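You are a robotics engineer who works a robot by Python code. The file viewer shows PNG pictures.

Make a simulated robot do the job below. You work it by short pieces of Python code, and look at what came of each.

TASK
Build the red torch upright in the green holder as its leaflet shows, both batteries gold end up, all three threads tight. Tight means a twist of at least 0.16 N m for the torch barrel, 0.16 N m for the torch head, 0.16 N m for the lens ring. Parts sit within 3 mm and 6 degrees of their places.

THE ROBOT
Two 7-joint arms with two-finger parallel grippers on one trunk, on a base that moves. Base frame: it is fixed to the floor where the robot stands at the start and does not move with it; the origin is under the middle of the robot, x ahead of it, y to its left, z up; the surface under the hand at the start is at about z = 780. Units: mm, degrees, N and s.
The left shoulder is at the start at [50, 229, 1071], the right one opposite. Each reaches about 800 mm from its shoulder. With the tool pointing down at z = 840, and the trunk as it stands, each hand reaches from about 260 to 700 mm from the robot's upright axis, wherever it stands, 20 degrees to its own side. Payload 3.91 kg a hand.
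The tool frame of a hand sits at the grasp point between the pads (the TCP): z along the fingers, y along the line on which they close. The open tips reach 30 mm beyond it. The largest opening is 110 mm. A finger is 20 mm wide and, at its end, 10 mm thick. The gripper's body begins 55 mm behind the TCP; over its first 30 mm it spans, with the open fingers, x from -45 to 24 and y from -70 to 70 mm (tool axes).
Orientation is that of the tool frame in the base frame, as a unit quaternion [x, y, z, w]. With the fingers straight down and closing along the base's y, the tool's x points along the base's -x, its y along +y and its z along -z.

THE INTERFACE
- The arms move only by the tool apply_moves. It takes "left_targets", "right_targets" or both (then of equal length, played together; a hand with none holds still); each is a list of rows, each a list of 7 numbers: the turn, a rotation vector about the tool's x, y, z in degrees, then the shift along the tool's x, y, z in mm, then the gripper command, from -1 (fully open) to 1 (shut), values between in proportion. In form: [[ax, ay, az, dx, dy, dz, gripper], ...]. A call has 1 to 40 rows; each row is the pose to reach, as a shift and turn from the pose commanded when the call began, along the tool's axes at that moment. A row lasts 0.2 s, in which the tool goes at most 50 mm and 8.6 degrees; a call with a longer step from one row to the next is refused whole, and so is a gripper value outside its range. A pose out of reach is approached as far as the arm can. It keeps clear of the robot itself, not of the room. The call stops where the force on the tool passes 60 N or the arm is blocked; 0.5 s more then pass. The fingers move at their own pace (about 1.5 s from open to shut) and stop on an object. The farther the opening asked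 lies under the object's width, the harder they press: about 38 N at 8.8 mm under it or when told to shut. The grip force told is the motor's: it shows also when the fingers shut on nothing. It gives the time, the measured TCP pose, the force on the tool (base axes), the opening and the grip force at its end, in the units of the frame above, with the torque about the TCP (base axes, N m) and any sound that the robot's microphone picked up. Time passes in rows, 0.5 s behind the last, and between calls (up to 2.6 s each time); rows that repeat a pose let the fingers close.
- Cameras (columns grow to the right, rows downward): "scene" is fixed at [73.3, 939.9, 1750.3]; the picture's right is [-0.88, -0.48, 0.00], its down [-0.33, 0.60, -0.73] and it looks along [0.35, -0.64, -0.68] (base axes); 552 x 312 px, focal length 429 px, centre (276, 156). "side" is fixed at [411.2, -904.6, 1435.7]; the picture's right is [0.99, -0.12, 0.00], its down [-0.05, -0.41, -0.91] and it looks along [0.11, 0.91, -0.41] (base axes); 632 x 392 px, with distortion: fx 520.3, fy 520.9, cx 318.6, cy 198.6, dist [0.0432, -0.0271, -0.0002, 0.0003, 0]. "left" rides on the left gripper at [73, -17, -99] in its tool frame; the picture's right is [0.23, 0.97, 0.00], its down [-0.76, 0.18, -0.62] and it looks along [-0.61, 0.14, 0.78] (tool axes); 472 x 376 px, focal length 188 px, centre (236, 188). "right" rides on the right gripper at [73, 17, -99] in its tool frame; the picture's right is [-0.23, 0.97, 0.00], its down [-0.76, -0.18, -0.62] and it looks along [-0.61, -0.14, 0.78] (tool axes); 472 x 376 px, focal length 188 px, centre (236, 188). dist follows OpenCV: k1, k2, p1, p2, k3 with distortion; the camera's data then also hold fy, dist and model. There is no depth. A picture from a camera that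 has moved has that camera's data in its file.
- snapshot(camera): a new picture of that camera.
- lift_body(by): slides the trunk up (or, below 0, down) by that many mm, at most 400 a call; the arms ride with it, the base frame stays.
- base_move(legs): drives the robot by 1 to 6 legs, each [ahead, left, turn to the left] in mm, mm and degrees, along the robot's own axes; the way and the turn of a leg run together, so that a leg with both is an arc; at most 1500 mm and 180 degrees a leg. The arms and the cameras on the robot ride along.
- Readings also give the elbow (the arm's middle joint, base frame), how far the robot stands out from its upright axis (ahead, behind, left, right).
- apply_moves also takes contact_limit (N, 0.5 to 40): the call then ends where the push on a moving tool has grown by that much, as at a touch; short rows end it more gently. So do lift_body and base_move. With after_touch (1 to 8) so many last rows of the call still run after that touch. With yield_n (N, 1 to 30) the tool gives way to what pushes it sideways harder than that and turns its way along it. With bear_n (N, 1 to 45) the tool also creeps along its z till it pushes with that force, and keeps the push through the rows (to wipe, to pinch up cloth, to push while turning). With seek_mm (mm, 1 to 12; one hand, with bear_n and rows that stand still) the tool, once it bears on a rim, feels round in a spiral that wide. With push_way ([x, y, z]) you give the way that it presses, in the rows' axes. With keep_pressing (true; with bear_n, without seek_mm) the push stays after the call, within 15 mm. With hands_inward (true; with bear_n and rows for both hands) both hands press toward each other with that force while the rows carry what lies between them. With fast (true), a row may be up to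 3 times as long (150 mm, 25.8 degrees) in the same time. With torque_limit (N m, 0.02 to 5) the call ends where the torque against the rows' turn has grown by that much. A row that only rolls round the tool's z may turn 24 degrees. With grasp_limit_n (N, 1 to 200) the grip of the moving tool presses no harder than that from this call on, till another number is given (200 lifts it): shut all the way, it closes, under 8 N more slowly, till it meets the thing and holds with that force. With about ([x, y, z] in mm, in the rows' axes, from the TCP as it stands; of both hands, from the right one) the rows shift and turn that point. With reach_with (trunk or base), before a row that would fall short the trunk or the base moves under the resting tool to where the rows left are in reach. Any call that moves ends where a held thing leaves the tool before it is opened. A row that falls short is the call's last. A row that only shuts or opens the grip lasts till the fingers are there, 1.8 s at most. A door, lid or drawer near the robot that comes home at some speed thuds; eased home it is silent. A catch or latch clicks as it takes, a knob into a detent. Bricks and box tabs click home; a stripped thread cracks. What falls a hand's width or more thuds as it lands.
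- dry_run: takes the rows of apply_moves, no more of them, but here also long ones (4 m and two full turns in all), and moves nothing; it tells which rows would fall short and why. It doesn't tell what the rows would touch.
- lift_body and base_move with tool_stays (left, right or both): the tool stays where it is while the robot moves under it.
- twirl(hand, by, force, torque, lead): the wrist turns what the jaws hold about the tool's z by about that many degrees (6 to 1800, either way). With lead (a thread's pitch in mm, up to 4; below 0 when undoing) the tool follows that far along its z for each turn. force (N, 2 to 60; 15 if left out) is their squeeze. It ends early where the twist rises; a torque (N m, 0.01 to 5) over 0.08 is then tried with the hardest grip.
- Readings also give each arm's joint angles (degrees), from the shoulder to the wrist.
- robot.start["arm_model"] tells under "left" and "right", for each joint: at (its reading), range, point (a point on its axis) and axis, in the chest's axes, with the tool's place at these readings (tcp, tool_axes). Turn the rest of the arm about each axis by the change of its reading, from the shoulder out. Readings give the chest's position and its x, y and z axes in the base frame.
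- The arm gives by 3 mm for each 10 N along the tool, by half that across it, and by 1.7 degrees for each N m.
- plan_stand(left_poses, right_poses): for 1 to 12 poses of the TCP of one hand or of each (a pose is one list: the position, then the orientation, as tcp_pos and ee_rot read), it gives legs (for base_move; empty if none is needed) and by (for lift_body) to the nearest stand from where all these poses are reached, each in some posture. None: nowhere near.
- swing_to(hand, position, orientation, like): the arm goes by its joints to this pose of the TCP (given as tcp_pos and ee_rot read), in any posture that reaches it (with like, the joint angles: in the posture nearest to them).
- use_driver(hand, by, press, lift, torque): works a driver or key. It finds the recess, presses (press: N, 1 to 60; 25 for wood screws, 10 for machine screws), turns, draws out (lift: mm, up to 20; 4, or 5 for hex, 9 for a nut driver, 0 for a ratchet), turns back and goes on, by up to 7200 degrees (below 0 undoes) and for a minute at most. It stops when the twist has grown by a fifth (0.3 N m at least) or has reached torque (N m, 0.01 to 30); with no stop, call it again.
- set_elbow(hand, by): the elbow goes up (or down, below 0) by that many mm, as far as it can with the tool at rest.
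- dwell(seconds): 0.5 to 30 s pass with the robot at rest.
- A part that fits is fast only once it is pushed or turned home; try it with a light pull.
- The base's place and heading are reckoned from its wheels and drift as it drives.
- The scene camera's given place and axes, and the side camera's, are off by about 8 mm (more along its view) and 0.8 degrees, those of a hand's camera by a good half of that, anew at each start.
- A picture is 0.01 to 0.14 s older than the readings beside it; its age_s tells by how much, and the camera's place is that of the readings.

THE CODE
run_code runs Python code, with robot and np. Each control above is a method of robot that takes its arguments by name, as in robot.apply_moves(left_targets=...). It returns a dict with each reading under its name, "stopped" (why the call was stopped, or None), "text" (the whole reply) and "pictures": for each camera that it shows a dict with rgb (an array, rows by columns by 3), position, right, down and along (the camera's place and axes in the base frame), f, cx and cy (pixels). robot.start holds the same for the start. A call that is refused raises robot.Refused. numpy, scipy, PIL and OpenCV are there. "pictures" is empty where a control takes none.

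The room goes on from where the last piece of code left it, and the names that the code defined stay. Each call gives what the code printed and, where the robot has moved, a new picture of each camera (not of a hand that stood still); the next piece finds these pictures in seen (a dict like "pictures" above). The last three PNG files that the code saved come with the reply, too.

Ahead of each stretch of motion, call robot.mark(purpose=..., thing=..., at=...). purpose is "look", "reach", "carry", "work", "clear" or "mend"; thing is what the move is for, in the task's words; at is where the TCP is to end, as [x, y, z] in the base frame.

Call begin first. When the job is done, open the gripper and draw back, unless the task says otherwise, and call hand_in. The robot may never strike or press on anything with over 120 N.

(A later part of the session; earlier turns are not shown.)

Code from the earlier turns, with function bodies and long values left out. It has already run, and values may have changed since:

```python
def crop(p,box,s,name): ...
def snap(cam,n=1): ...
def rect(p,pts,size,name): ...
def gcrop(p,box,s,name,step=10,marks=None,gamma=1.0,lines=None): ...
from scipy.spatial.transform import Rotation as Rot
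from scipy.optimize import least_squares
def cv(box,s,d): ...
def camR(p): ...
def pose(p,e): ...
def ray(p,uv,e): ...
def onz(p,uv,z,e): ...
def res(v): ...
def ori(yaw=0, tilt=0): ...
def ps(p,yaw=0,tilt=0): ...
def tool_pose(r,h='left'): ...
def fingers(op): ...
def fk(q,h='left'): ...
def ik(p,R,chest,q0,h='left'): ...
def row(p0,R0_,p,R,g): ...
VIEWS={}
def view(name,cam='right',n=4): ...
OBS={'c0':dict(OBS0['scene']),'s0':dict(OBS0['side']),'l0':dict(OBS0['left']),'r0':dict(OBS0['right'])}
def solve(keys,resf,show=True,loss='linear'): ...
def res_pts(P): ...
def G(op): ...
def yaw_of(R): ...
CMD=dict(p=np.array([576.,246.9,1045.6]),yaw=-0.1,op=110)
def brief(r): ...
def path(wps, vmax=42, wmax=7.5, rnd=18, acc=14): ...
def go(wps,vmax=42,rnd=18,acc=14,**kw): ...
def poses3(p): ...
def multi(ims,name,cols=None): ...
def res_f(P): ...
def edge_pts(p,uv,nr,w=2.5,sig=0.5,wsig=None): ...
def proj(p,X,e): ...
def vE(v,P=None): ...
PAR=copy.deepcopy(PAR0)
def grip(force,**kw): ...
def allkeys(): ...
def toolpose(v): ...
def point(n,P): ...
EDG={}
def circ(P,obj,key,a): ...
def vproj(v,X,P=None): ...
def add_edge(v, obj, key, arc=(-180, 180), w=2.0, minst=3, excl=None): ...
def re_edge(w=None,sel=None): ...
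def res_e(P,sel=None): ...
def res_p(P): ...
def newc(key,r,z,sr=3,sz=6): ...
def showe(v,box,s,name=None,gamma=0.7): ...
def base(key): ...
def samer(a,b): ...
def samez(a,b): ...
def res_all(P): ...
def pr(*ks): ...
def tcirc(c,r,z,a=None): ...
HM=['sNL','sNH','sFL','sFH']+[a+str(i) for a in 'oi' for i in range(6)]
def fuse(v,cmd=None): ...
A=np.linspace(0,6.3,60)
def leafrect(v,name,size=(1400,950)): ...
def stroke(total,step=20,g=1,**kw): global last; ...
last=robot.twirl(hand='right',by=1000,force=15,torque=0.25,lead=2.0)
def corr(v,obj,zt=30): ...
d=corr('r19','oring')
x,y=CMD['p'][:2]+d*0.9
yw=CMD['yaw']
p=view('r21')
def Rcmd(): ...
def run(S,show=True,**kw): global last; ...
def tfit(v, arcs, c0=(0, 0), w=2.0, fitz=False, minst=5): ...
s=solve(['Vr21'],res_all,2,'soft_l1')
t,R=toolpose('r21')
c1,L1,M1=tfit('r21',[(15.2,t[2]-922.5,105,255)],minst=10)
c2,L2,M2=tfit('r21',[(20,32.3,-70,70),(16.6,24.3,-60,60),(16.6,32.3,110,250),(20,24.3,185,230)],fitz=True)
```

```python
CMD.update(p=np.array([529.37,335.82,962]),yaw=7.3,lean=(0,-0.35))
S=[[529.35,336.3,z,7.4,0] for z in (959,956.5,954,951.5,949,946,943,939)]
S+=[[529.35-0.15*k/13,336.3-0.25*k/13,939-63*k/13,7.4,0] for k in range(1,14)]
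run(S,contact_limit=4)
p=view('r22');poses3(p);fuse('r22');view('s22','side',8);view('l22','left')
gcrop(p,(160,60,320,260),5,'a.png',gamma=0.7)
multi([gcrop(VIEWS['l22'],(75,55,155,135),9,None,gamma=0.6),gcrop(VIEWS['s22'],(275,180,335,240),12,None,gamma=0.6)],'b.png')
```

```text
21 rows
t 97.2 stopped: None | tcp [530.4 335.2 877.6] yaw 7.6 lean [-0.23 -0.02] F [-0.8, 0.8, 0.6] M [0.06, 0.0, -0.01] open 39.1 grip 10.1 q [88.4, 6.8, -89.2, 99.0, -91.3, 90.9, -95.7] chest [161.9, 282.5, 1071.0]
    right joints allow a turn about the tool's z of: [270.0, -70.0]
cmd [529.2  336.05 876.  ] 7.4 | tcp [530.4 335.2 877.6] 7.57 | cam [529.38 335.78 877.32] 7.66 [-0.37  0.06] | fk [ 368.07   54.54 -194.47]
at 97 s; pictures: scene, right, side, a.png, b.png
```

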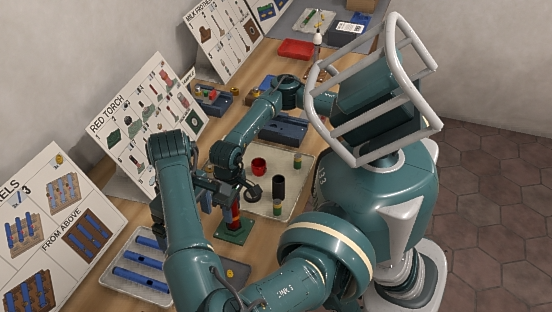

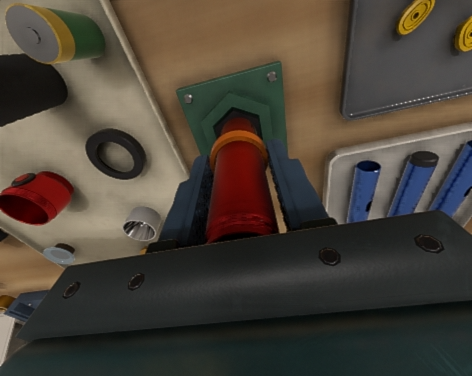

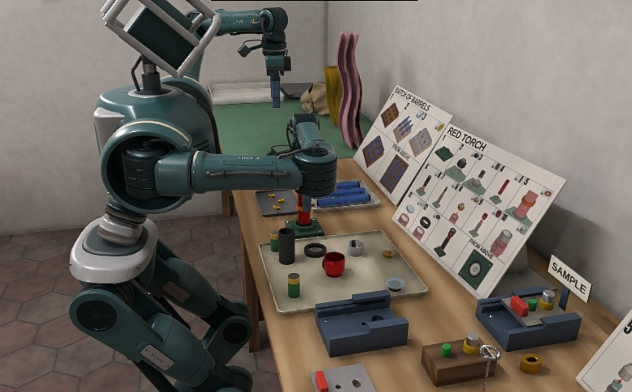

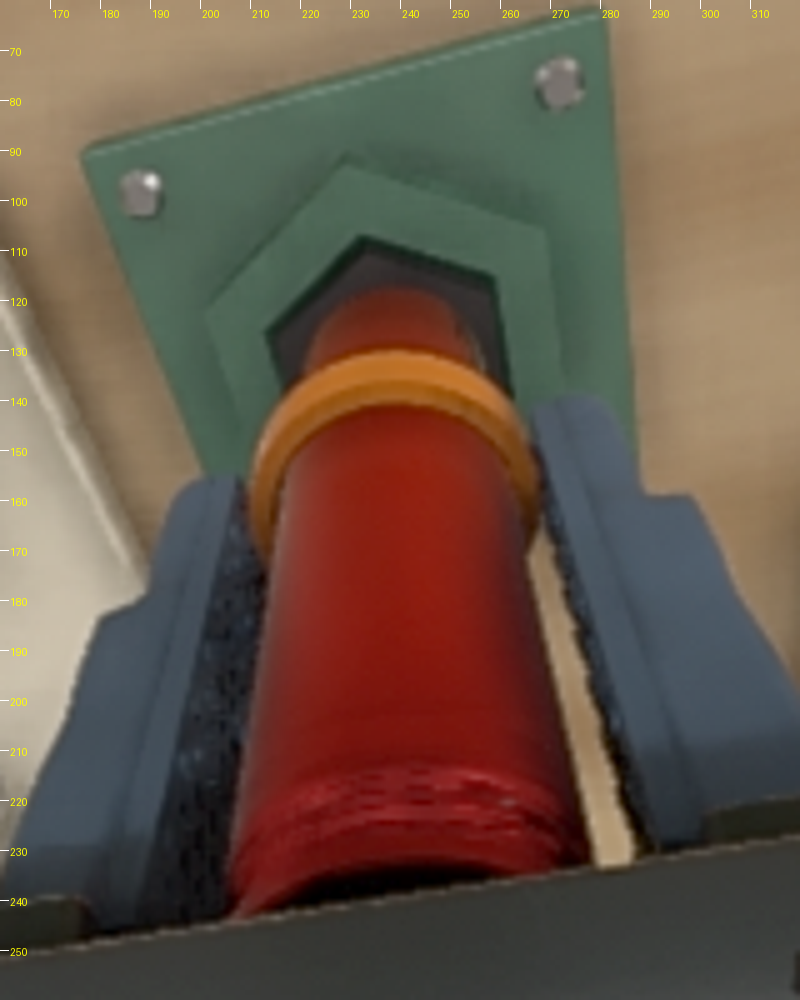

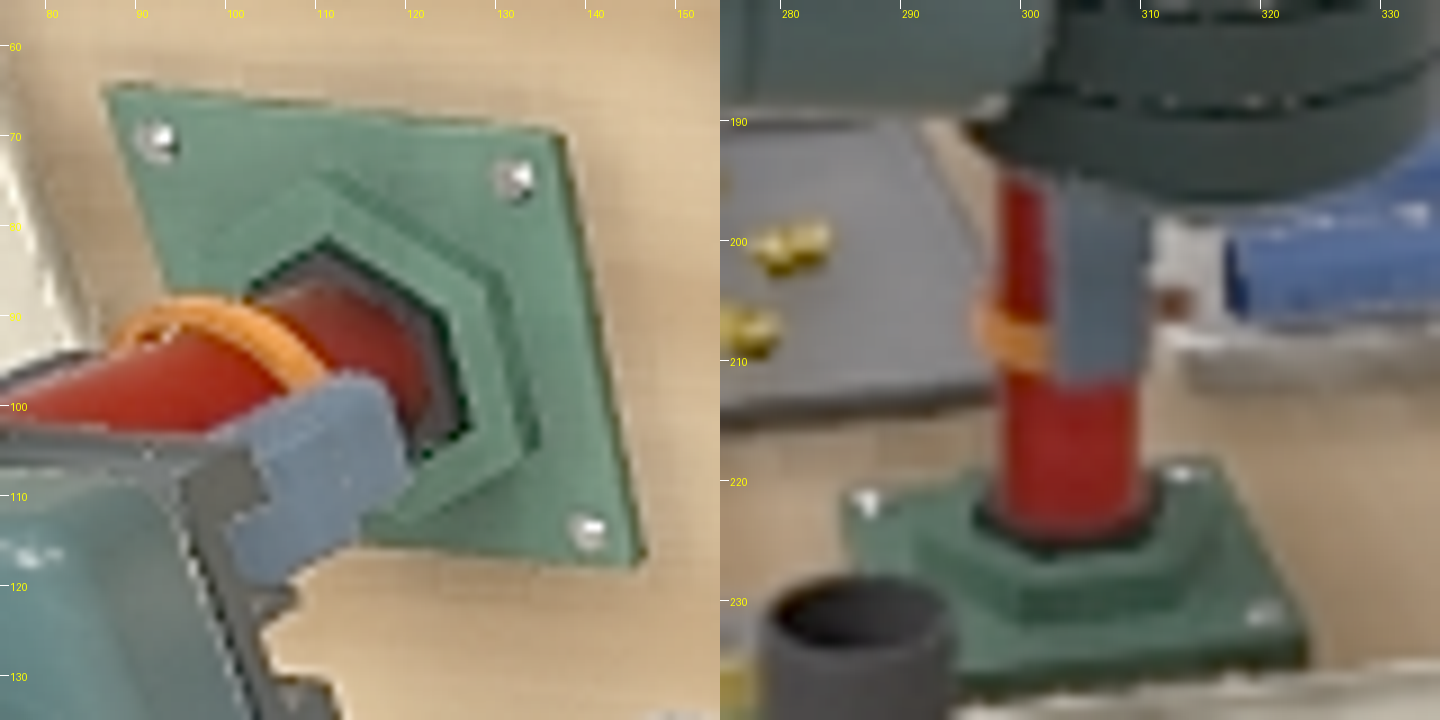

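```python
robot.mark(purpose='clear',thing='orange ring',at=[529.2,336,980])
run([[529.2,336.05,876,7.4,52]])
p=view('r23');fuse('r23');view('s23','side',8);view('l23','left')
multi([gcrop(p,(170,70,310,210),5,None,gamma=0.7),gcrop(VIEWS['s23'],(275,180,335,240),12,None,gamma=0.6)],'b.png')
x,y=PAR['sleeve'][:2];print(x,y)
robot.mark(purpose='reach',thing='grip sleeve',at=[x,y,857])
go([(529.2,336.05,990,7.4,54),(x,y,965,-20,56),(x,y,905,-20,56)],rnd=14)
p=view('r24');poses3(p);fuse('r24',CMD['p']);PAR['Vr24']=np.zeros(6)
newc('sleeve.t',19.5,862);newc('sleeve.b',19.5,783);base('sleeve.b');samer('sleeve.t','sleeve.b');newc('sleeve.in',16.8,862);samez('sleeve.t','sleeve.in')
gcrop(p,(160,70,320,200),8,'a.png',gamma=0.6,lines=[vproj('r24',circ(PAR,'sleeve',k,A)) for k in('sleeve.t','sleeve.b','sleeve.in')])
```

```text
1 rows
t 97.8 stopped: None | tcp [530.4 335.2 877.6] yaw 7.6 lean [-0.23 -0.02] F [0.0, 0.3, 0.8] M [-0.02, 0.01, 0.02] open 52.3 grip 0.1 q [88.4, 6.8, -89.2, 99.0, -91.3, 90.9, -95.7] chest [161.9, 282.5, 1071.0]
    right_mean force: [0.46, -0.2, 0.09]
    right joints allow a turn about the tool's z of: [270.0, -70.0]
472.2302589973355 174.6682694314717
11 rows
t 100.4 stopped: None | tcp [473.7 176.  903.7] yaw -19.9 lean [-0.21  0.15] F [-0.6, 0.0, -0.2] M [0.0, 0.01, 0.01] open 55.3 grip 0.1 q [89.6, 38.6, -84.4, 130.9, -86.6, 94.1, -68.0] chest [161.9, 282.5, 1070.9]
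    right joints allow a turn about the tool's z of: [240.0, -100.0]
cmd [472.23 174.67 905.  ] -20.0 | tcp [473.7 176.  903.7] -19.92 | cam [472.97 176.45 905.58] -19.82 [-0.14  0.23] | fk [ 311.67 -106.66 -166.49]
at 100 s; pictures: scene, right, side, b.png, a.png
```

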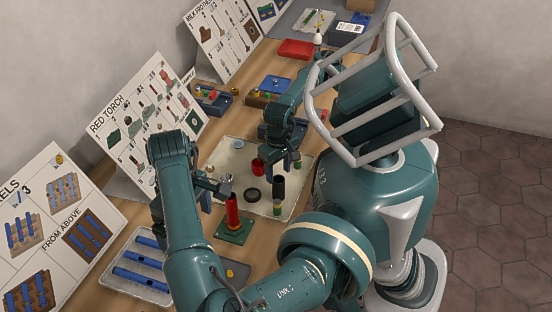

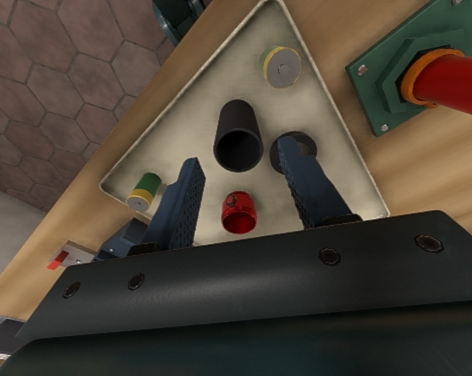

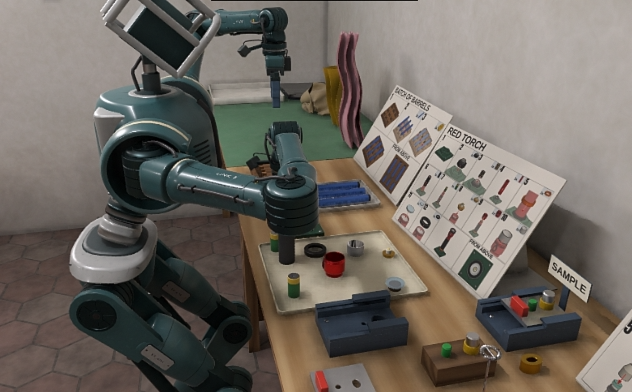

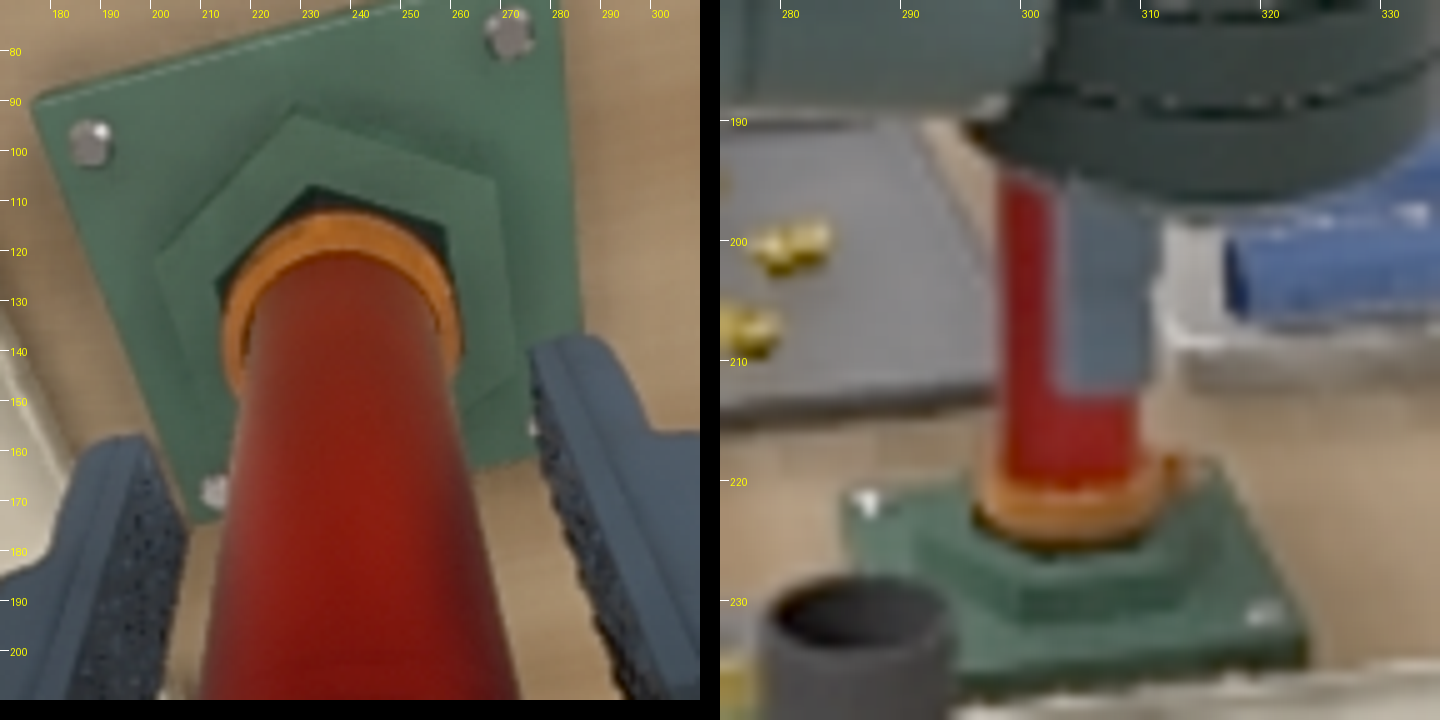

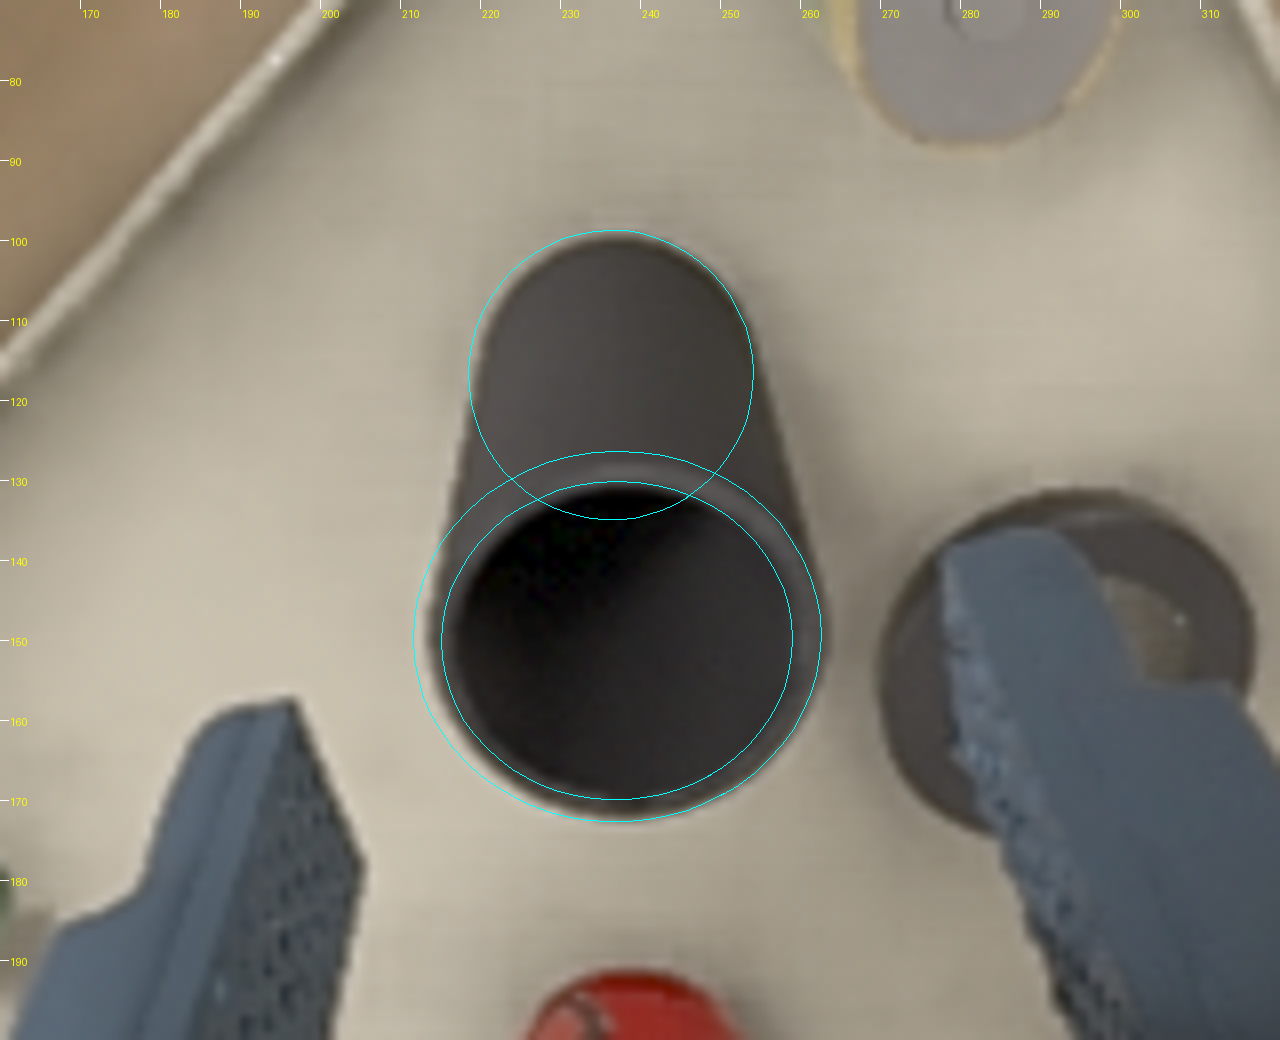

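```python
v='r24'
PAR['sleeve.t'][0]=PAR['sleeve.b'][0]=19
for vv in('r24','r0'): add_edge(vv,'sleeve','sleeve.b',(-75,75),w=2.5,minst=10)
add_edge('r24','sleeve','sleeve.t',(100,260),w=2.5,minst=10);add_edge('r24','sleeve','sleeve.in',(-80,40),w=2)
add_edge('r13','sleeve','sleeve.b',(-50,50),w=2.5,minst=10);add_edge('r1','sleeve','sleeve.t',(150,250),w=2.5,minst=10)
add_edge('r21','sleeve','sleeve.t',(110,250),w=2.5,minst=10)
add_edge(v,'batA','batA.b',(-70,70));add_edge(v,'head','head.t',(110,250),minst=10)
newc('batB.t',12.8,830.5);samer('batB.t','batA.t');samez('batB.t','batA.t')
add_edge(v,'batB','batB.t',(90,270));add_edge('r21','batB','batB.t',(100,200))
s=solve(allkeys(),res_all,0,'soft_l1');re_edge(1.5,lambda k:k[1] in('sleeve','batB'));s=solve(allkeys(),res_all,0,'soft_l1');print(2*s.cost,len(s.fun))
pr('floor','H','T','T.in','sleeve','sleeve.t','sleeve.in','batB','batA','batA.t','Eright','Vr24')
d=corr('r24','sleeve')
showe('r24',(100,0,472,250),4,'a.png')
```

```text
776.2671801837946 1426
floor [783.25]
H [528.97 336.2  799.82   7.35  34.66  23.7   36.03 789.86]
T [529.17 336.11]
T.in [ 13.66 922.55]
sleeve [472.77 175.23 861.8 ]
sleeve.t [ 18.96 862.36]
sleeve.in [ 16.54 862.35]
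batB [448.99 230.01 831.43]
batA [477.94  32.25 830.85]
batA.t [ 12.72 830.77]
Eright [-2.15 -1.33 13.17  0.21 -0.12  0.54]
Vr24 [-0.22  0.23 -0.06  0.02 -0.04  0.12]
tool [472.9  175.39 904.94] lean [-0.13  0.28] corr [-0.06 -0.31]
at 100 s; pictures: a.png
```

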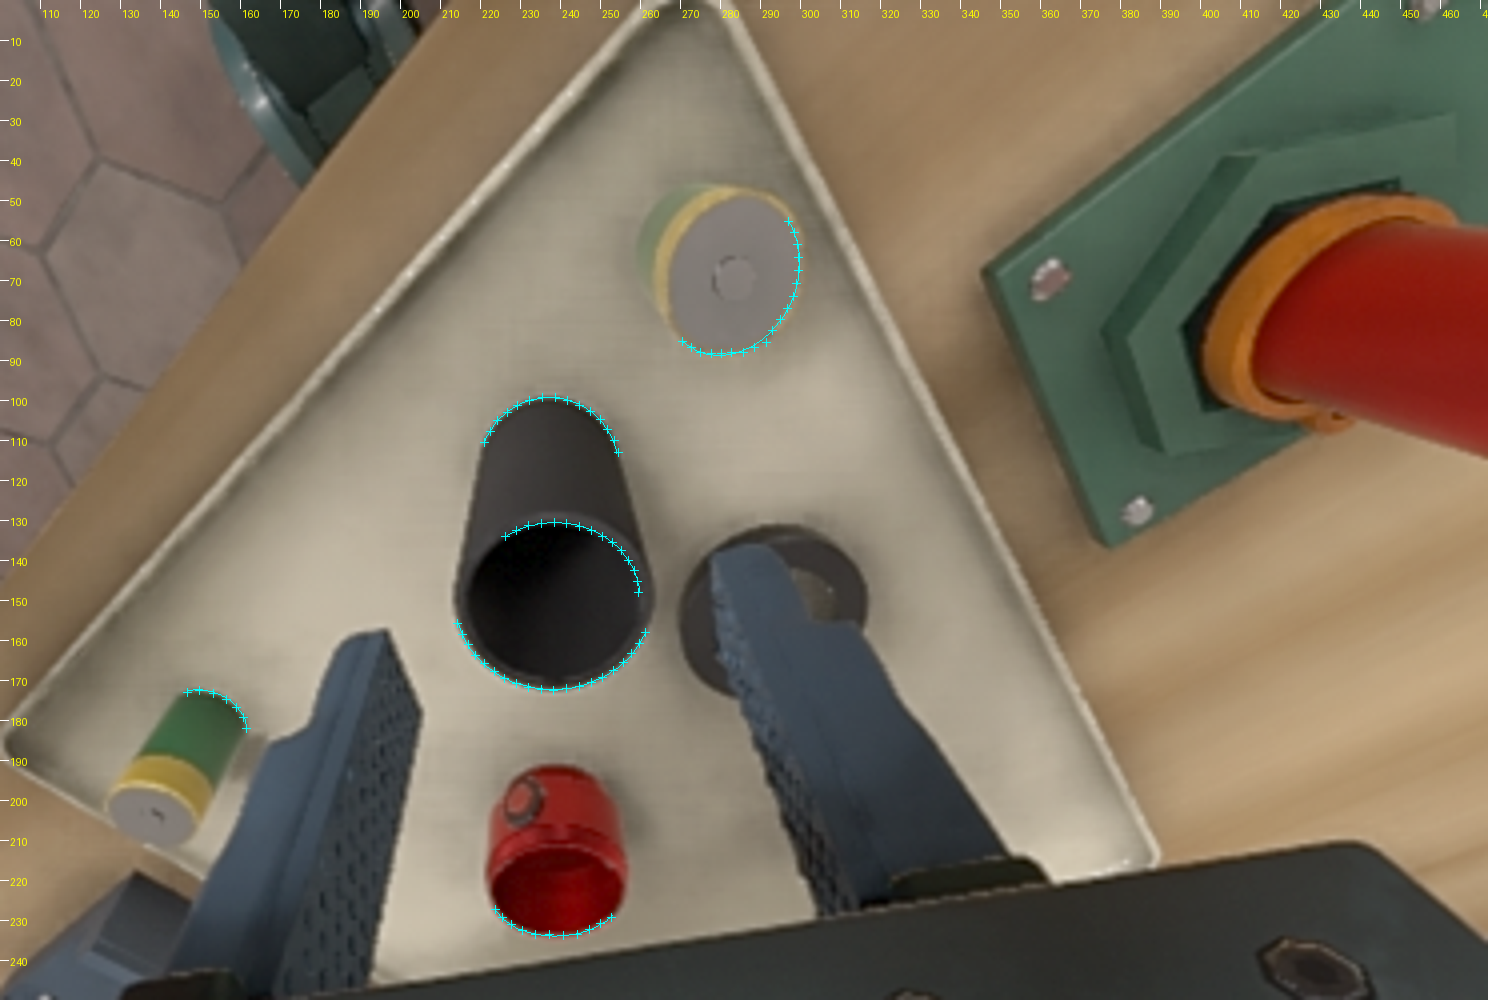

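```python
CMD['p']=CMD['p']+[0.5,0.4,0]
x,y=CMD['p'][:2]+d
go([(x,y,858,-20,52)],vmax=18,acc=9)
grip(18)
p=view('r25');poses3(p);fuse('r25',CMD['p'])
c,L,M_=tfit('r25',[(19,75,-70,70),(19,-4.3,125,215),(16.5,-4.3,-50,50)],fitz=False)
if 35<last['right_opening']<41:
    robot.mark(purpose='carry',thing='grip sleeve',at=[529,336,888])
    go([(x,y,960,-20,0),(495,240,1028,-20,0),(529.1,336.2,1028,-20,0),(529.1,336.2,1008,-20,0)],rnd=12)
    p=view('r26');poses3(p);fuse('r26',CMD['p']);PAR['Vr26']=np.zeros(6)
    gcrop(p,(170,40,310,220),7,'a.png',gamma=0.7,marks=vproj('r26',np.array([point(n,PAR) for n in HM])),lines=L+[vproj('r26',circ(PAR,'T','T.in',A))])
    view('l26','left');view('s26','side',8)
    multi([gcrop(VIEWS['l19'],(50,55,150,135),7,None,gamma=0.6),gcrop(VIEWS['l26'],(50,55,150,135),7,None,gamma=0.6)],'b.png')
```

```text
5 rows
t 101.6 stopped: None | tcp [472.6 175.5 858. ] yaw -19.8 lean [-0.21  0.15] F [-0.4, -0.1, -0.6] M [-0.02, 0.0, 0.02] open 52.7 grip 0.2 q [84.1, 38.9, -89.1, 131.0, -95.1, 90.7, -68.3] chest [161.9, 282.5, 1070.9]
    right joints allow a turn about the tool's z of: [240.0, -100.0]
1 rows
t 103.0 stopped: None | tcp [472.6 175.5 858.1] yaw -19.8 lean [-0.21  0.15] F [-0.1, -0.1, -0.2] M [-0.02, 0.02, -0.02] open 38.1 grip 17.9 q [84.1, 39.0, -89.1, 131.0, -95.1, 90.7, -68.3] chest [161.9, 282.5, 1070.9]
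    right_mean force: [-0.07, 0.02, 0.22]
    right joints allow a turn about the tool's z of: [240.0, -100.0]
cmd [472.67 174.76 858.  ] -20.0 | tcp [472.6 175.5 858.1] -19.81 | cam [472.58 175.16 857.93] -19.84 [-0.18  0.24] | fk [ 311.34 -107.42 -213.01]
tool-frame centre [-0.21 -0.05  0.  ] rms px 0.36 n 54
10 rows
t 105.4 stopped: None | tcp [ 527.8  335.6 1008.7] yaw -19.8 lean [-0.19  0.27] F [-0.2, 1.2, -0.1] M [0.0, -0.02, 0.01] open 38.1 grip 18.1 q [105.1, 6.3, -82.8, 94.4, -74.1, 97.2, -70.2] chest [161.9, 282.5, 1071.1]
    right joints allow a turn about the tool's z of: [290.0, -100.0]
cmd [ 529.1  336.2 1008. ] -20.0 | tcp [ 527.8  335.6 1008.7] -19.81 | cam [ 528.69  335.83 1008.42] -19.84 [-0.24  0.17] | fk [367.35  54.29 -62.66]
at 105 s; pictures: scene, right, side, a.png, b.png
```

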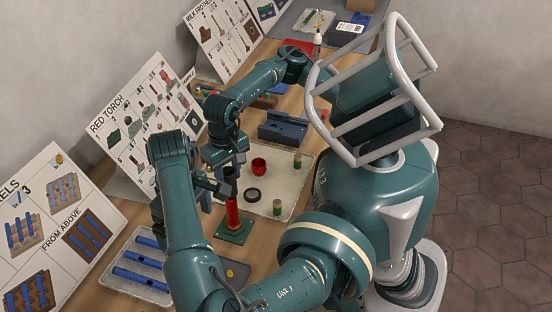

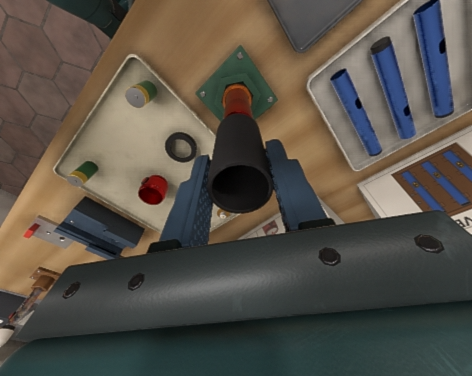

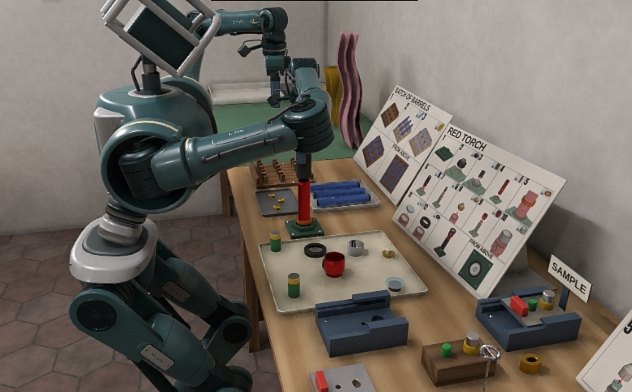

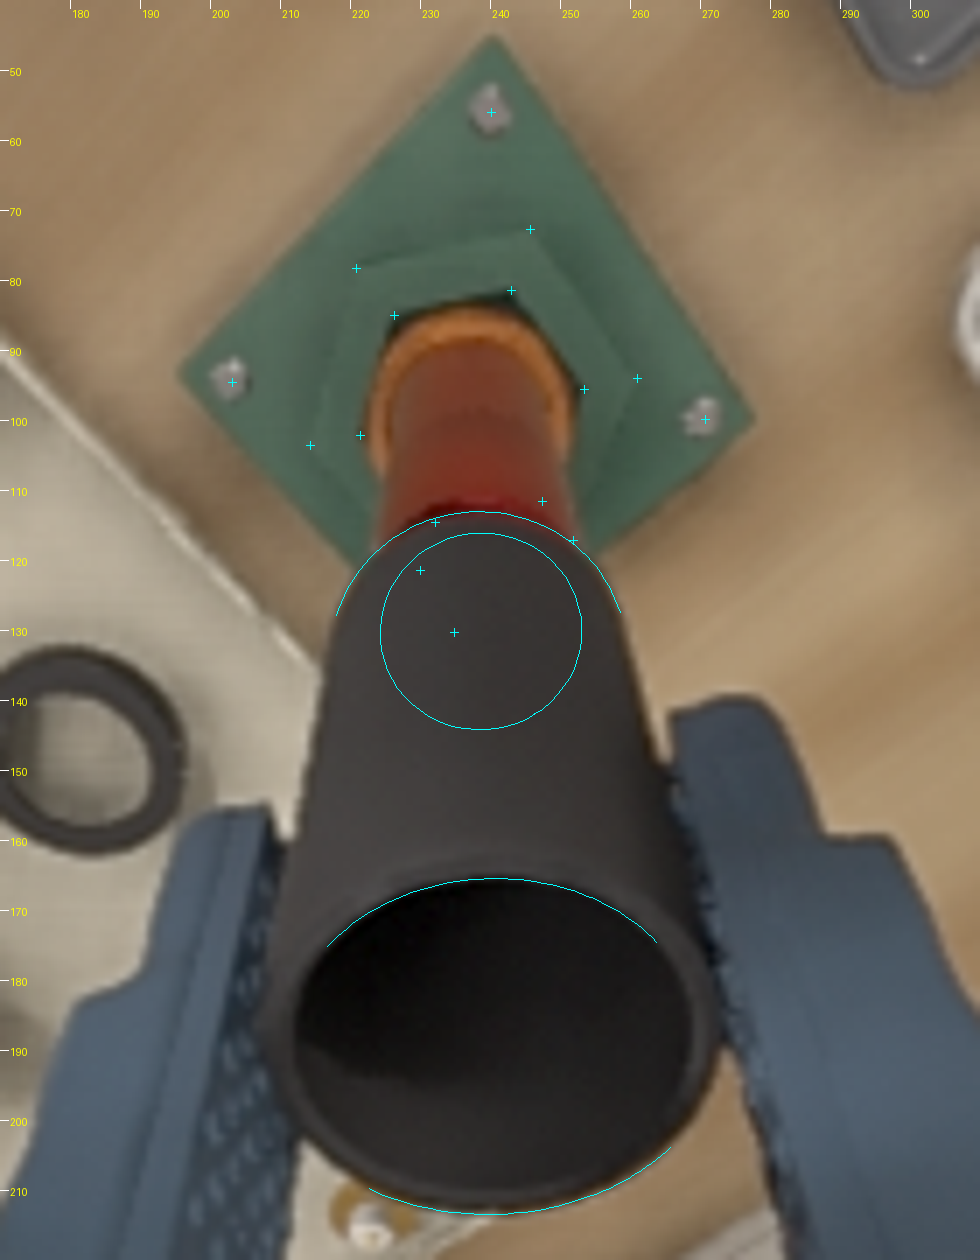

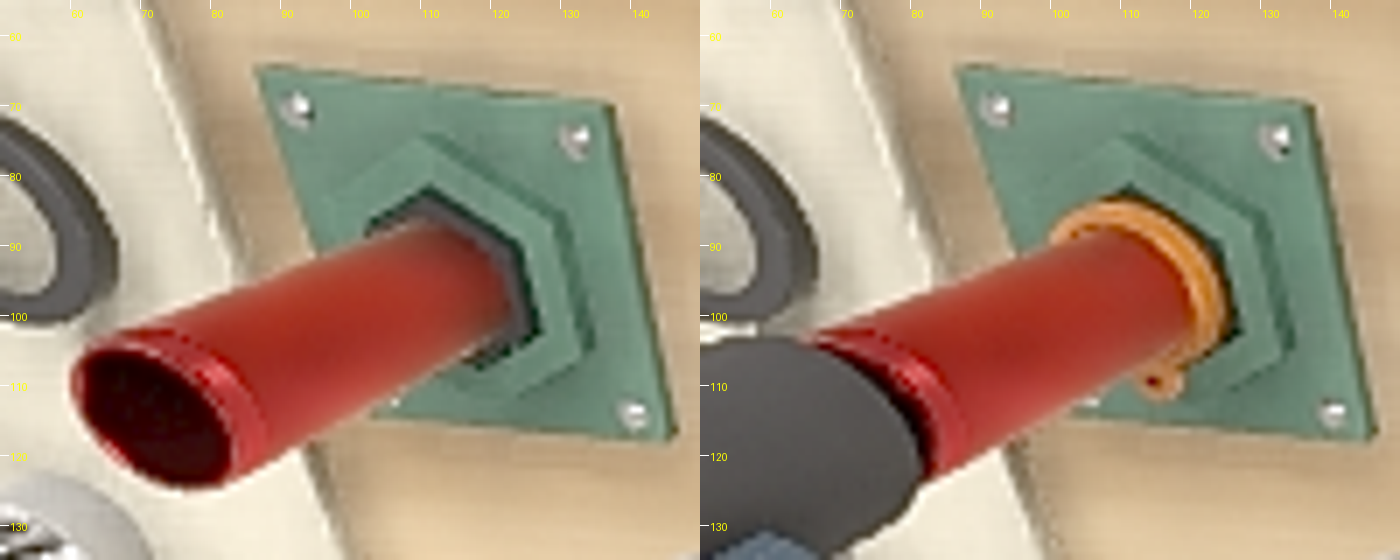

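```python
OBS['r26']=cv((170,40),7,dict(sNL=(230,380),sNH=(490,111),sFH=(701,418)))
add_edge('r26','batB','batB.t',(100,260));add_edge('r26','batA','batA.b',(-70,70));add_edge('r26','head','head.t',(110,250),minst=10)
s=solve(['Vr26'],res_all,2,'soft_l1')
d=corr('r26','T',80)
d=np.clip(d,-1,1)
x,y=CMD['p'][:2]+d;print(x,y)
S=[[x,y,z,-20,0] for z in (1004,1001,998.5,996,993.5,991,988.5,986,982)]
S+=[[x-0.2*k/18,y-0.1*k/18,982-88*k/18,-20,0] for k in range(1,19)]+[[x-.2,y-.1,z,-20,0] for z in(891,889,887.5,886,884.5)]
run(S,contact_limit=5)
p=view('r27');poses3(p);fuse('r27');view('s27','side',8);view('l27','left')
gcrop(p,(160,60,320,260),5,'a.png',gamma=0.7)
multi([gcrop(VIEWS['l27'],(75,55,155,135),9,None,gamma=0.6),gcrop(VIEWS['s27'],(275,180,335,240),12,None,gamma=0.6)],'b.png')
```

```text
chi2 787.9 n 1460
Vr26 [-0.01  0.22 -0.48 -0.06  0.06  0.04] +- [0.38 0.41 0.37 0.07 0.06 0.07]
tool [ 528.56  335.98 1008.96] lean [-0.14  0.2 ] corr [ 0.82 -0.14]
529.9151592992995 336.05762052561414
32 rows
t 112.5 stopped: stopped in row 32 (right hand): the force on the tool changed by as much as was asked; the commanded pose now lies on the row's line, as far along as the tool got | tcp [530.  335.1 888.7] yaw -19.8 lean [-0.21  0.15] F [0.3, 0.0, 0.8] M [-0.02, 0.02, 0.02] open 38.1 grip 18.6 q [94.1, 7.0, -92.7, 99.1, -86.2, 87.0, -68.3] chest [161.8, 282.5, 1071.1]
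    right joints allow a turn about the tool's z of: [240.0, -100.0]
    stopped in row 32 (right hand): the force on the tool changed by as much as was asked; the commanded pose now lies on the row's line, as far along as the tool got
!! CMD needs sync
cmd [529.72 335.96 884.5 ] -20.0 | tcp [530.  335.1 888.7] -19.81 | cam [529.94 335.15 888.72] -19.94 [-0.28  0.25] | fk [ 368.89   53.92 -182.23]
at 113 s; pictures: scene, right, side, a.png, b.png
```

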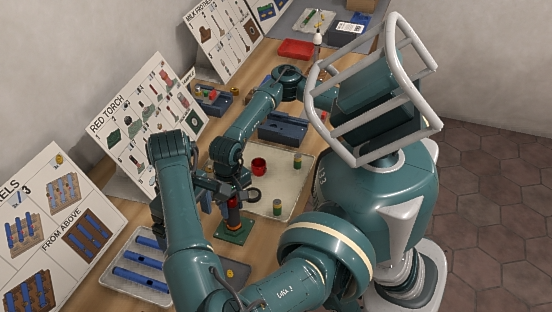

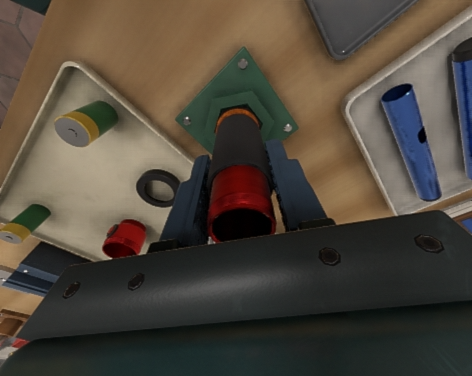

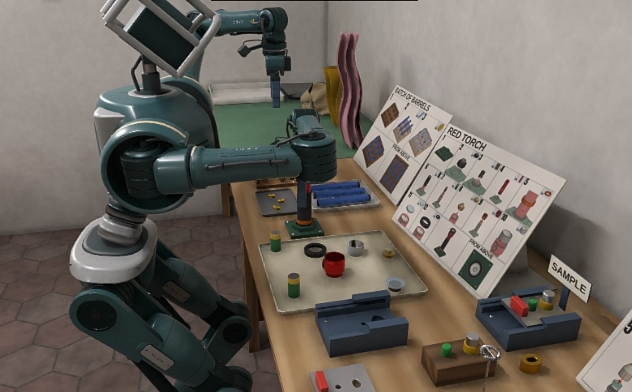

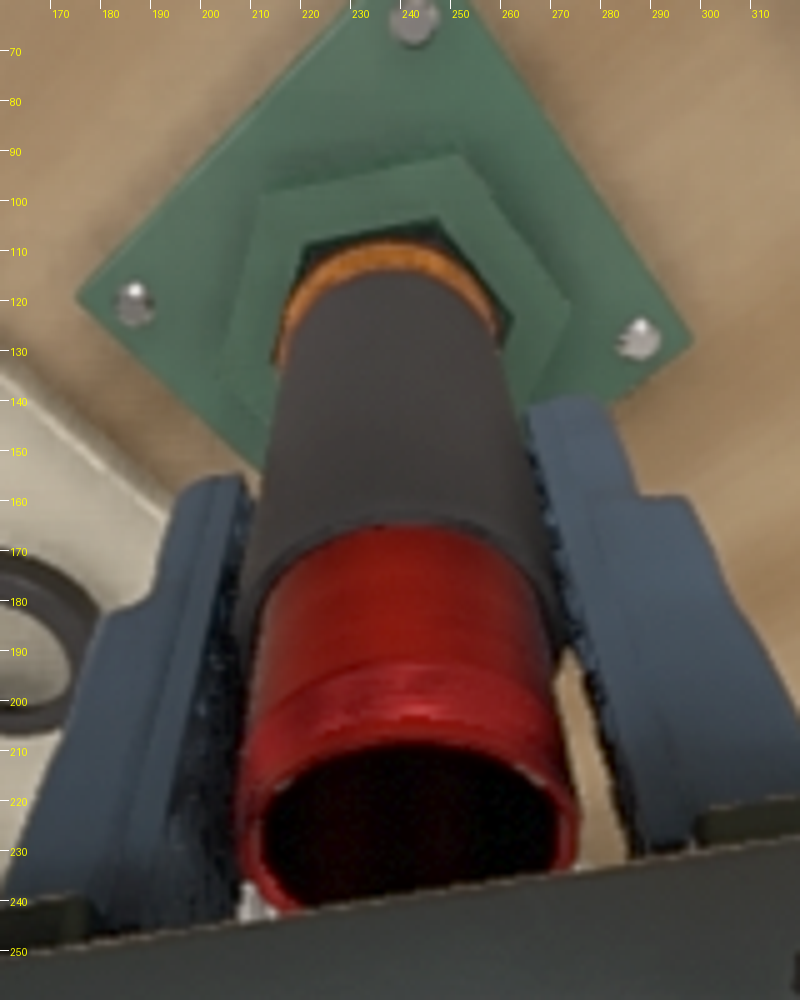

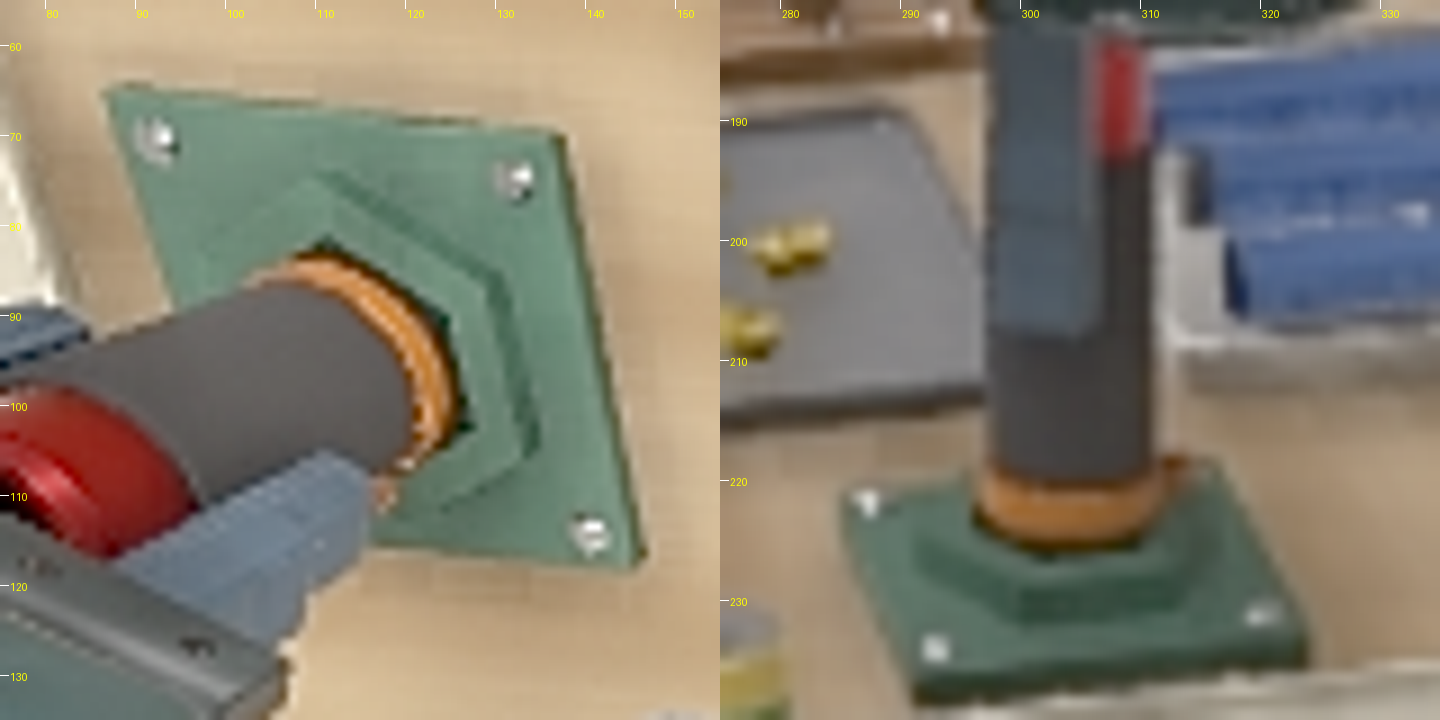

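```python
CMD.update(p=np.array([529.8,335.6,888.2]),yaw=-19.9,lean=(-0.15,0.12))
robot.mark(purpose='clear',thing='grip sleeve',at=[529.8,335.6,980])
run([[529.8,335.6,888.4,-20,50]])
x,y=PAR['batB'][:2]
robot.mark(purpose='reach',thing='first battery',at=[x,y,852])
go([(529.5,336,990,-20,50),(x,y,965,-20,42),(x,y,873,-20,40)],rnd=14)
p=view('r28');poses3(p);fuse('r28',CMD['p']);PAR['Vr28']=np.zeros(6);view('l28','left')
v='r28'
newc('batB.b',12.8,783.2);base('batB.b');samer('batB.b','batB.t')
add_edge(v,'batB','batB.t',(100,260));add_edge(v,'batB','batB.b',(-70,70));add_edge('r27','batB','batB.b',(-70,70),minst=1000)
s=solve(['Vr28','batB','batB.b'],res_all,2,'soft_l1')
d=corr('r28','batB')
showe('r28',(160,80,320,210),8,'a.png')
```

```text
1 rows
t 113.2 stopped: None | tcp [529.8 335.3 888.6] yaw -19.9 lean [ 0.07 -0.25] F [0.4, 0.4, 0.4] M [-0.01, 0.02, -0.02] open 50.1 grip 0.0 q [94.2, 6.7, -92.8, 99.0, -86.3, 87.3, -68.1] chest [161.9, 282.5, 1071.1]
    right joints allow a turn about the tool's z of: [240.0, -100.0]
10 rows
t 115.6 stopped: None | tcp [448.9 230.4 872.9] yaw -20.1 lean [0. 0.] F [-0.2, 0.2, -0.5] M [-0.01, 0.03, 0.02] open 41.5 grip 0.1 q [92.0, 26.0, -93.7, 129.6, -90.4, 86.8, -56.5] chest [161.9, 282.5, 1071.3]
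    right joints allow a turn about the tool's z of: [230.0, -110.0]
cmd [448.99 230.01 873.  ] -20.0 | tcp [448.9 230.4 872.9] -20.15 | cam [448.66 229.98 872.47] -20.11 [-0.08 -0.09] | fk [ 286.56  -51.46 -198.82]
chi2 798.8 n 1495
Vr28 [-0.53 -0.65  0.32  0.03 -0.03  0.02] +- [0.3  0.29 0.44 0.1  0.1  0.12]
batB [449.01 230.01 831.43] +- [0.08 0.07 0.38]
batB.b [ 12.66 783.24] +- [0.09 0.1 ]
tool [448.23 229.83 872.1 ] lean [-0.12 -0.08] corr [0.85 0.22]
at 116 s; pictures: scene, right, side, a.png
```

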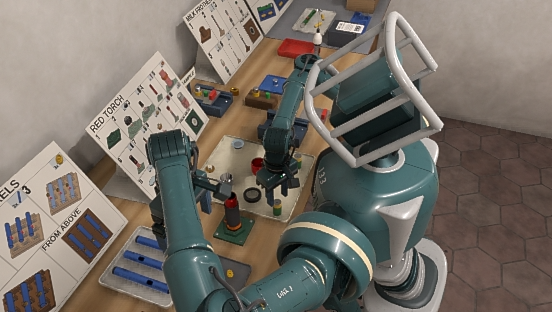

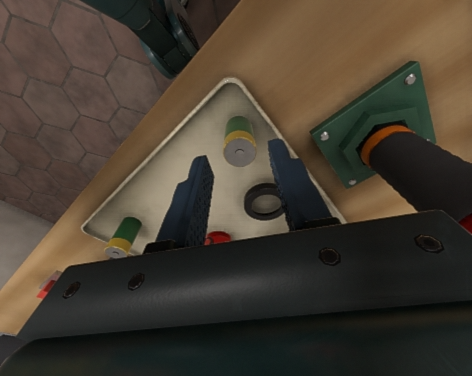

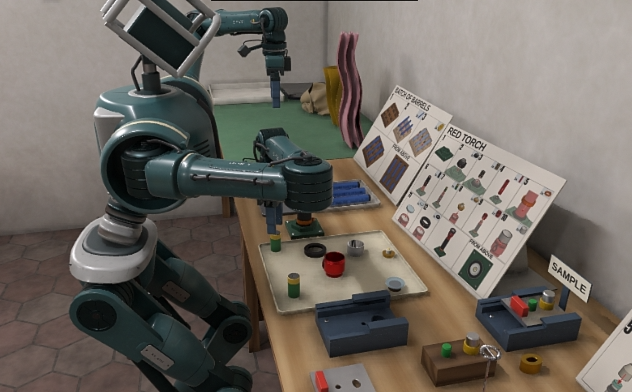

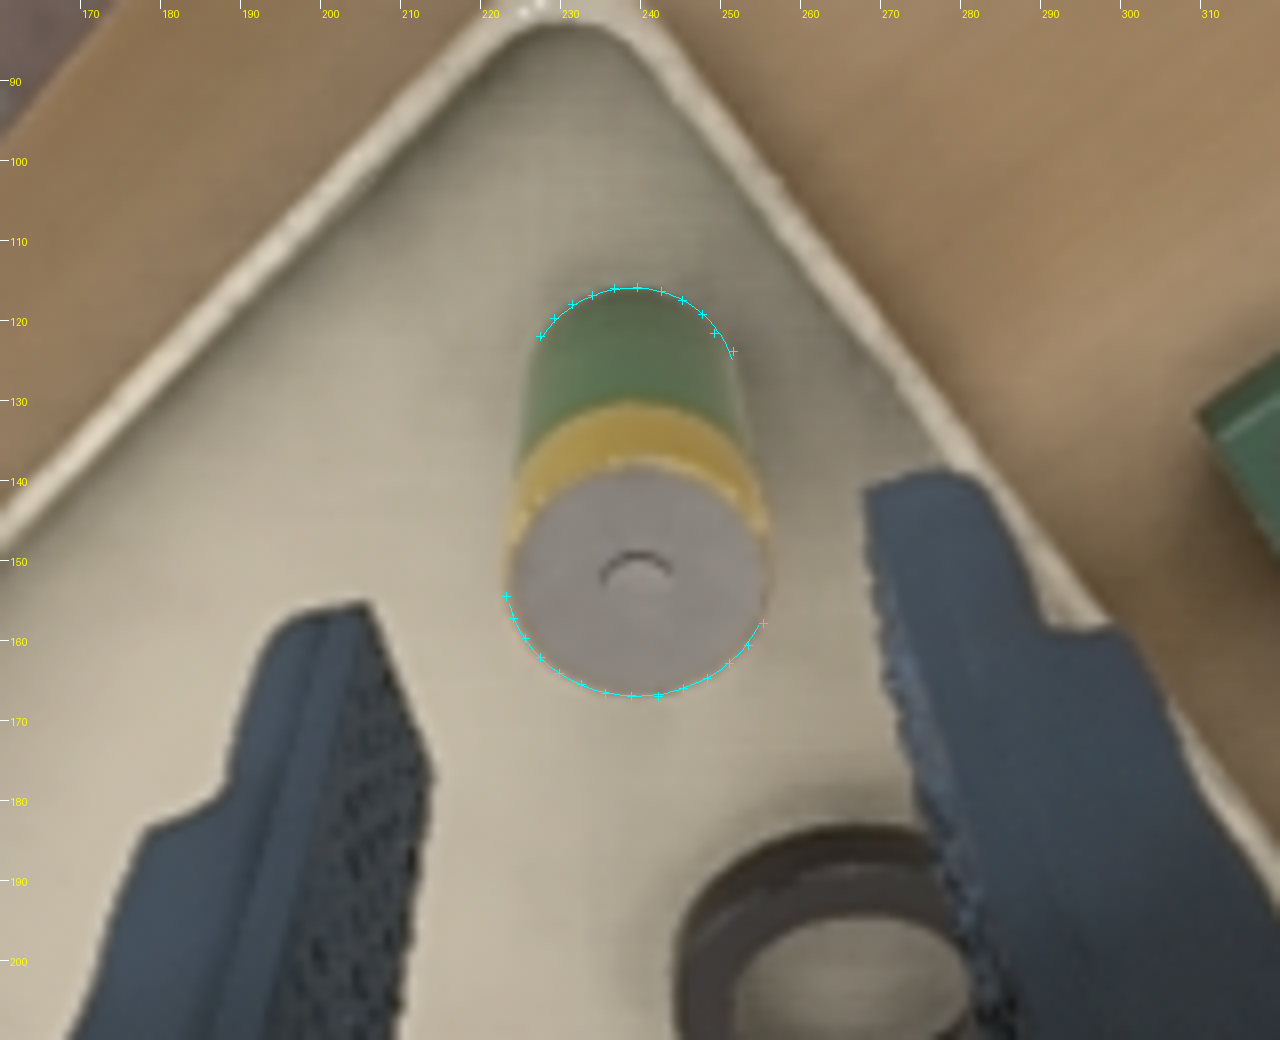

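```python
x,y=CMD['p'][:2]+d*0.8
go([(x,y,851.5,-20,38)],vmax=12,acc=7)
grip(18)
p=view('r29');poses3(p);fuse('r29',CMD['p'])
if 23<last['right_opening']<28:
    robot.mark(purpose='carry',thing='first battery',at=[529.2,336.1,955])
    go([(x,y,975,-20,0),(485,278,1022,-20,0),(529.4,336.2,1020,-20,0),(529.4,336.2,1001,-20,0)],rnd=12)
    p=view('r30');poses3(p);fuse('r30',CMD['p']);PAR['Vr30']=np.zeros(6)
    cb,L1,M_=tfit('r30',[(12.7,68,-70,70)]);ct,L2,M_=tfit('r30',[(12.7,20.4,110,250)])
    tfit('r29',[(12.7,68,-70,70)]);tfit('r29',[(12.7,20.4,110,250)])
    gcrop(p,(170,40,310,200),7,'a.png',gamma=0.7,marks=vproj('r30',np.array([point(n,PAR) for n in HM])),lines=L1+L2+[vproj('r30',circ(PAR,'T','T.in',A))])
    view('l30','left')
    multi([gcrop(VIEWS['l19'],(50,85,100,135),14,None,gamma=0.6),gcrop(VIEWS['l30'],(50,85,100,135),14,None,gamma=0.6)],'b.png')
```

```text
4 rows
t 116.9 stopped: None | tcp [448.3 231.3 851. ] yaw -20.1 lean [0. 0.] F [-0.3, 0.0, 0.5] M [0.02, 0.03, 0.0] open 38.8 grip 0.1 q [89.7, 25.8, -96.2, 129.2, -94.3, 85.4, -56.5] chest [161.9, 282.5, 1071.2]
    right joints allow a turn about the tool's z of: [230.0, -110.0]
1 rows
t 118.4 stopped: None | tcp [449.5 232.1 852.1] yaw -20.1 lean [0. 0.] F [-0.8, 0.8, 0.3] M [-0.01, 0.0, 0.01] open 25.1 grip 19.0 q [89.7, 25.8, -96.1, 129.1, -94.2, 85.4, -56.6] chest [161.9, 282.5, 1071.2]
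    right_mean force: [-0.02, -0.05, 0.03]
    right joints allow a turn about the tool's z of: [230.0, -110.0]
cmd [449.67 230.18 851.5 ] -20.0 | tcp [449.5 232.1 852.1] -20.15 | cam [449.15 231.41 851.22] -20.11 [-0.03 -0.08] | fk [ 287.67  -50.81 -219.49]
10 rows
t 120.8 stopped: None | tcp [ 527.3  336.7 1003. ] yaw -20.1 lean [0. 0.] F [-0.2, 0.1, -0.2] M [0.0, 0.0, -0.01] open 25.1 grip 18.6 q [104.3, 6.2, -83.0, 94.9, -75.0, 97.1, -69.5] chest [161.9, 282.5, 1071.4]
    right joints allow a turn about the tool's z of: [290.0, -100.0]
cmd [ 529.4  336.2 1001. ] -20.0 | tcp [ 527.3  336.7 1003. ] -20.15 | cam [ 528.19  336.7  1000.61] -20.11 [-0.01 -0.02] | fk [366.81  54.45 -68.95]
tool-frame centre [ 0.38  0.04 -0.  ] rms px 0.21 n 23
tool-frame centre [0.16 0.06 0.  ] rms px 0.25 n 23
tool-frame centre [-0.05 -0.07  0.  ] rms px 0.34 n 23
tool-frame centre [0.03 0.3  0.  ] rms px 0.13 n 23
at 121 s; pictures: scene, right, side, a.png, b.png
```

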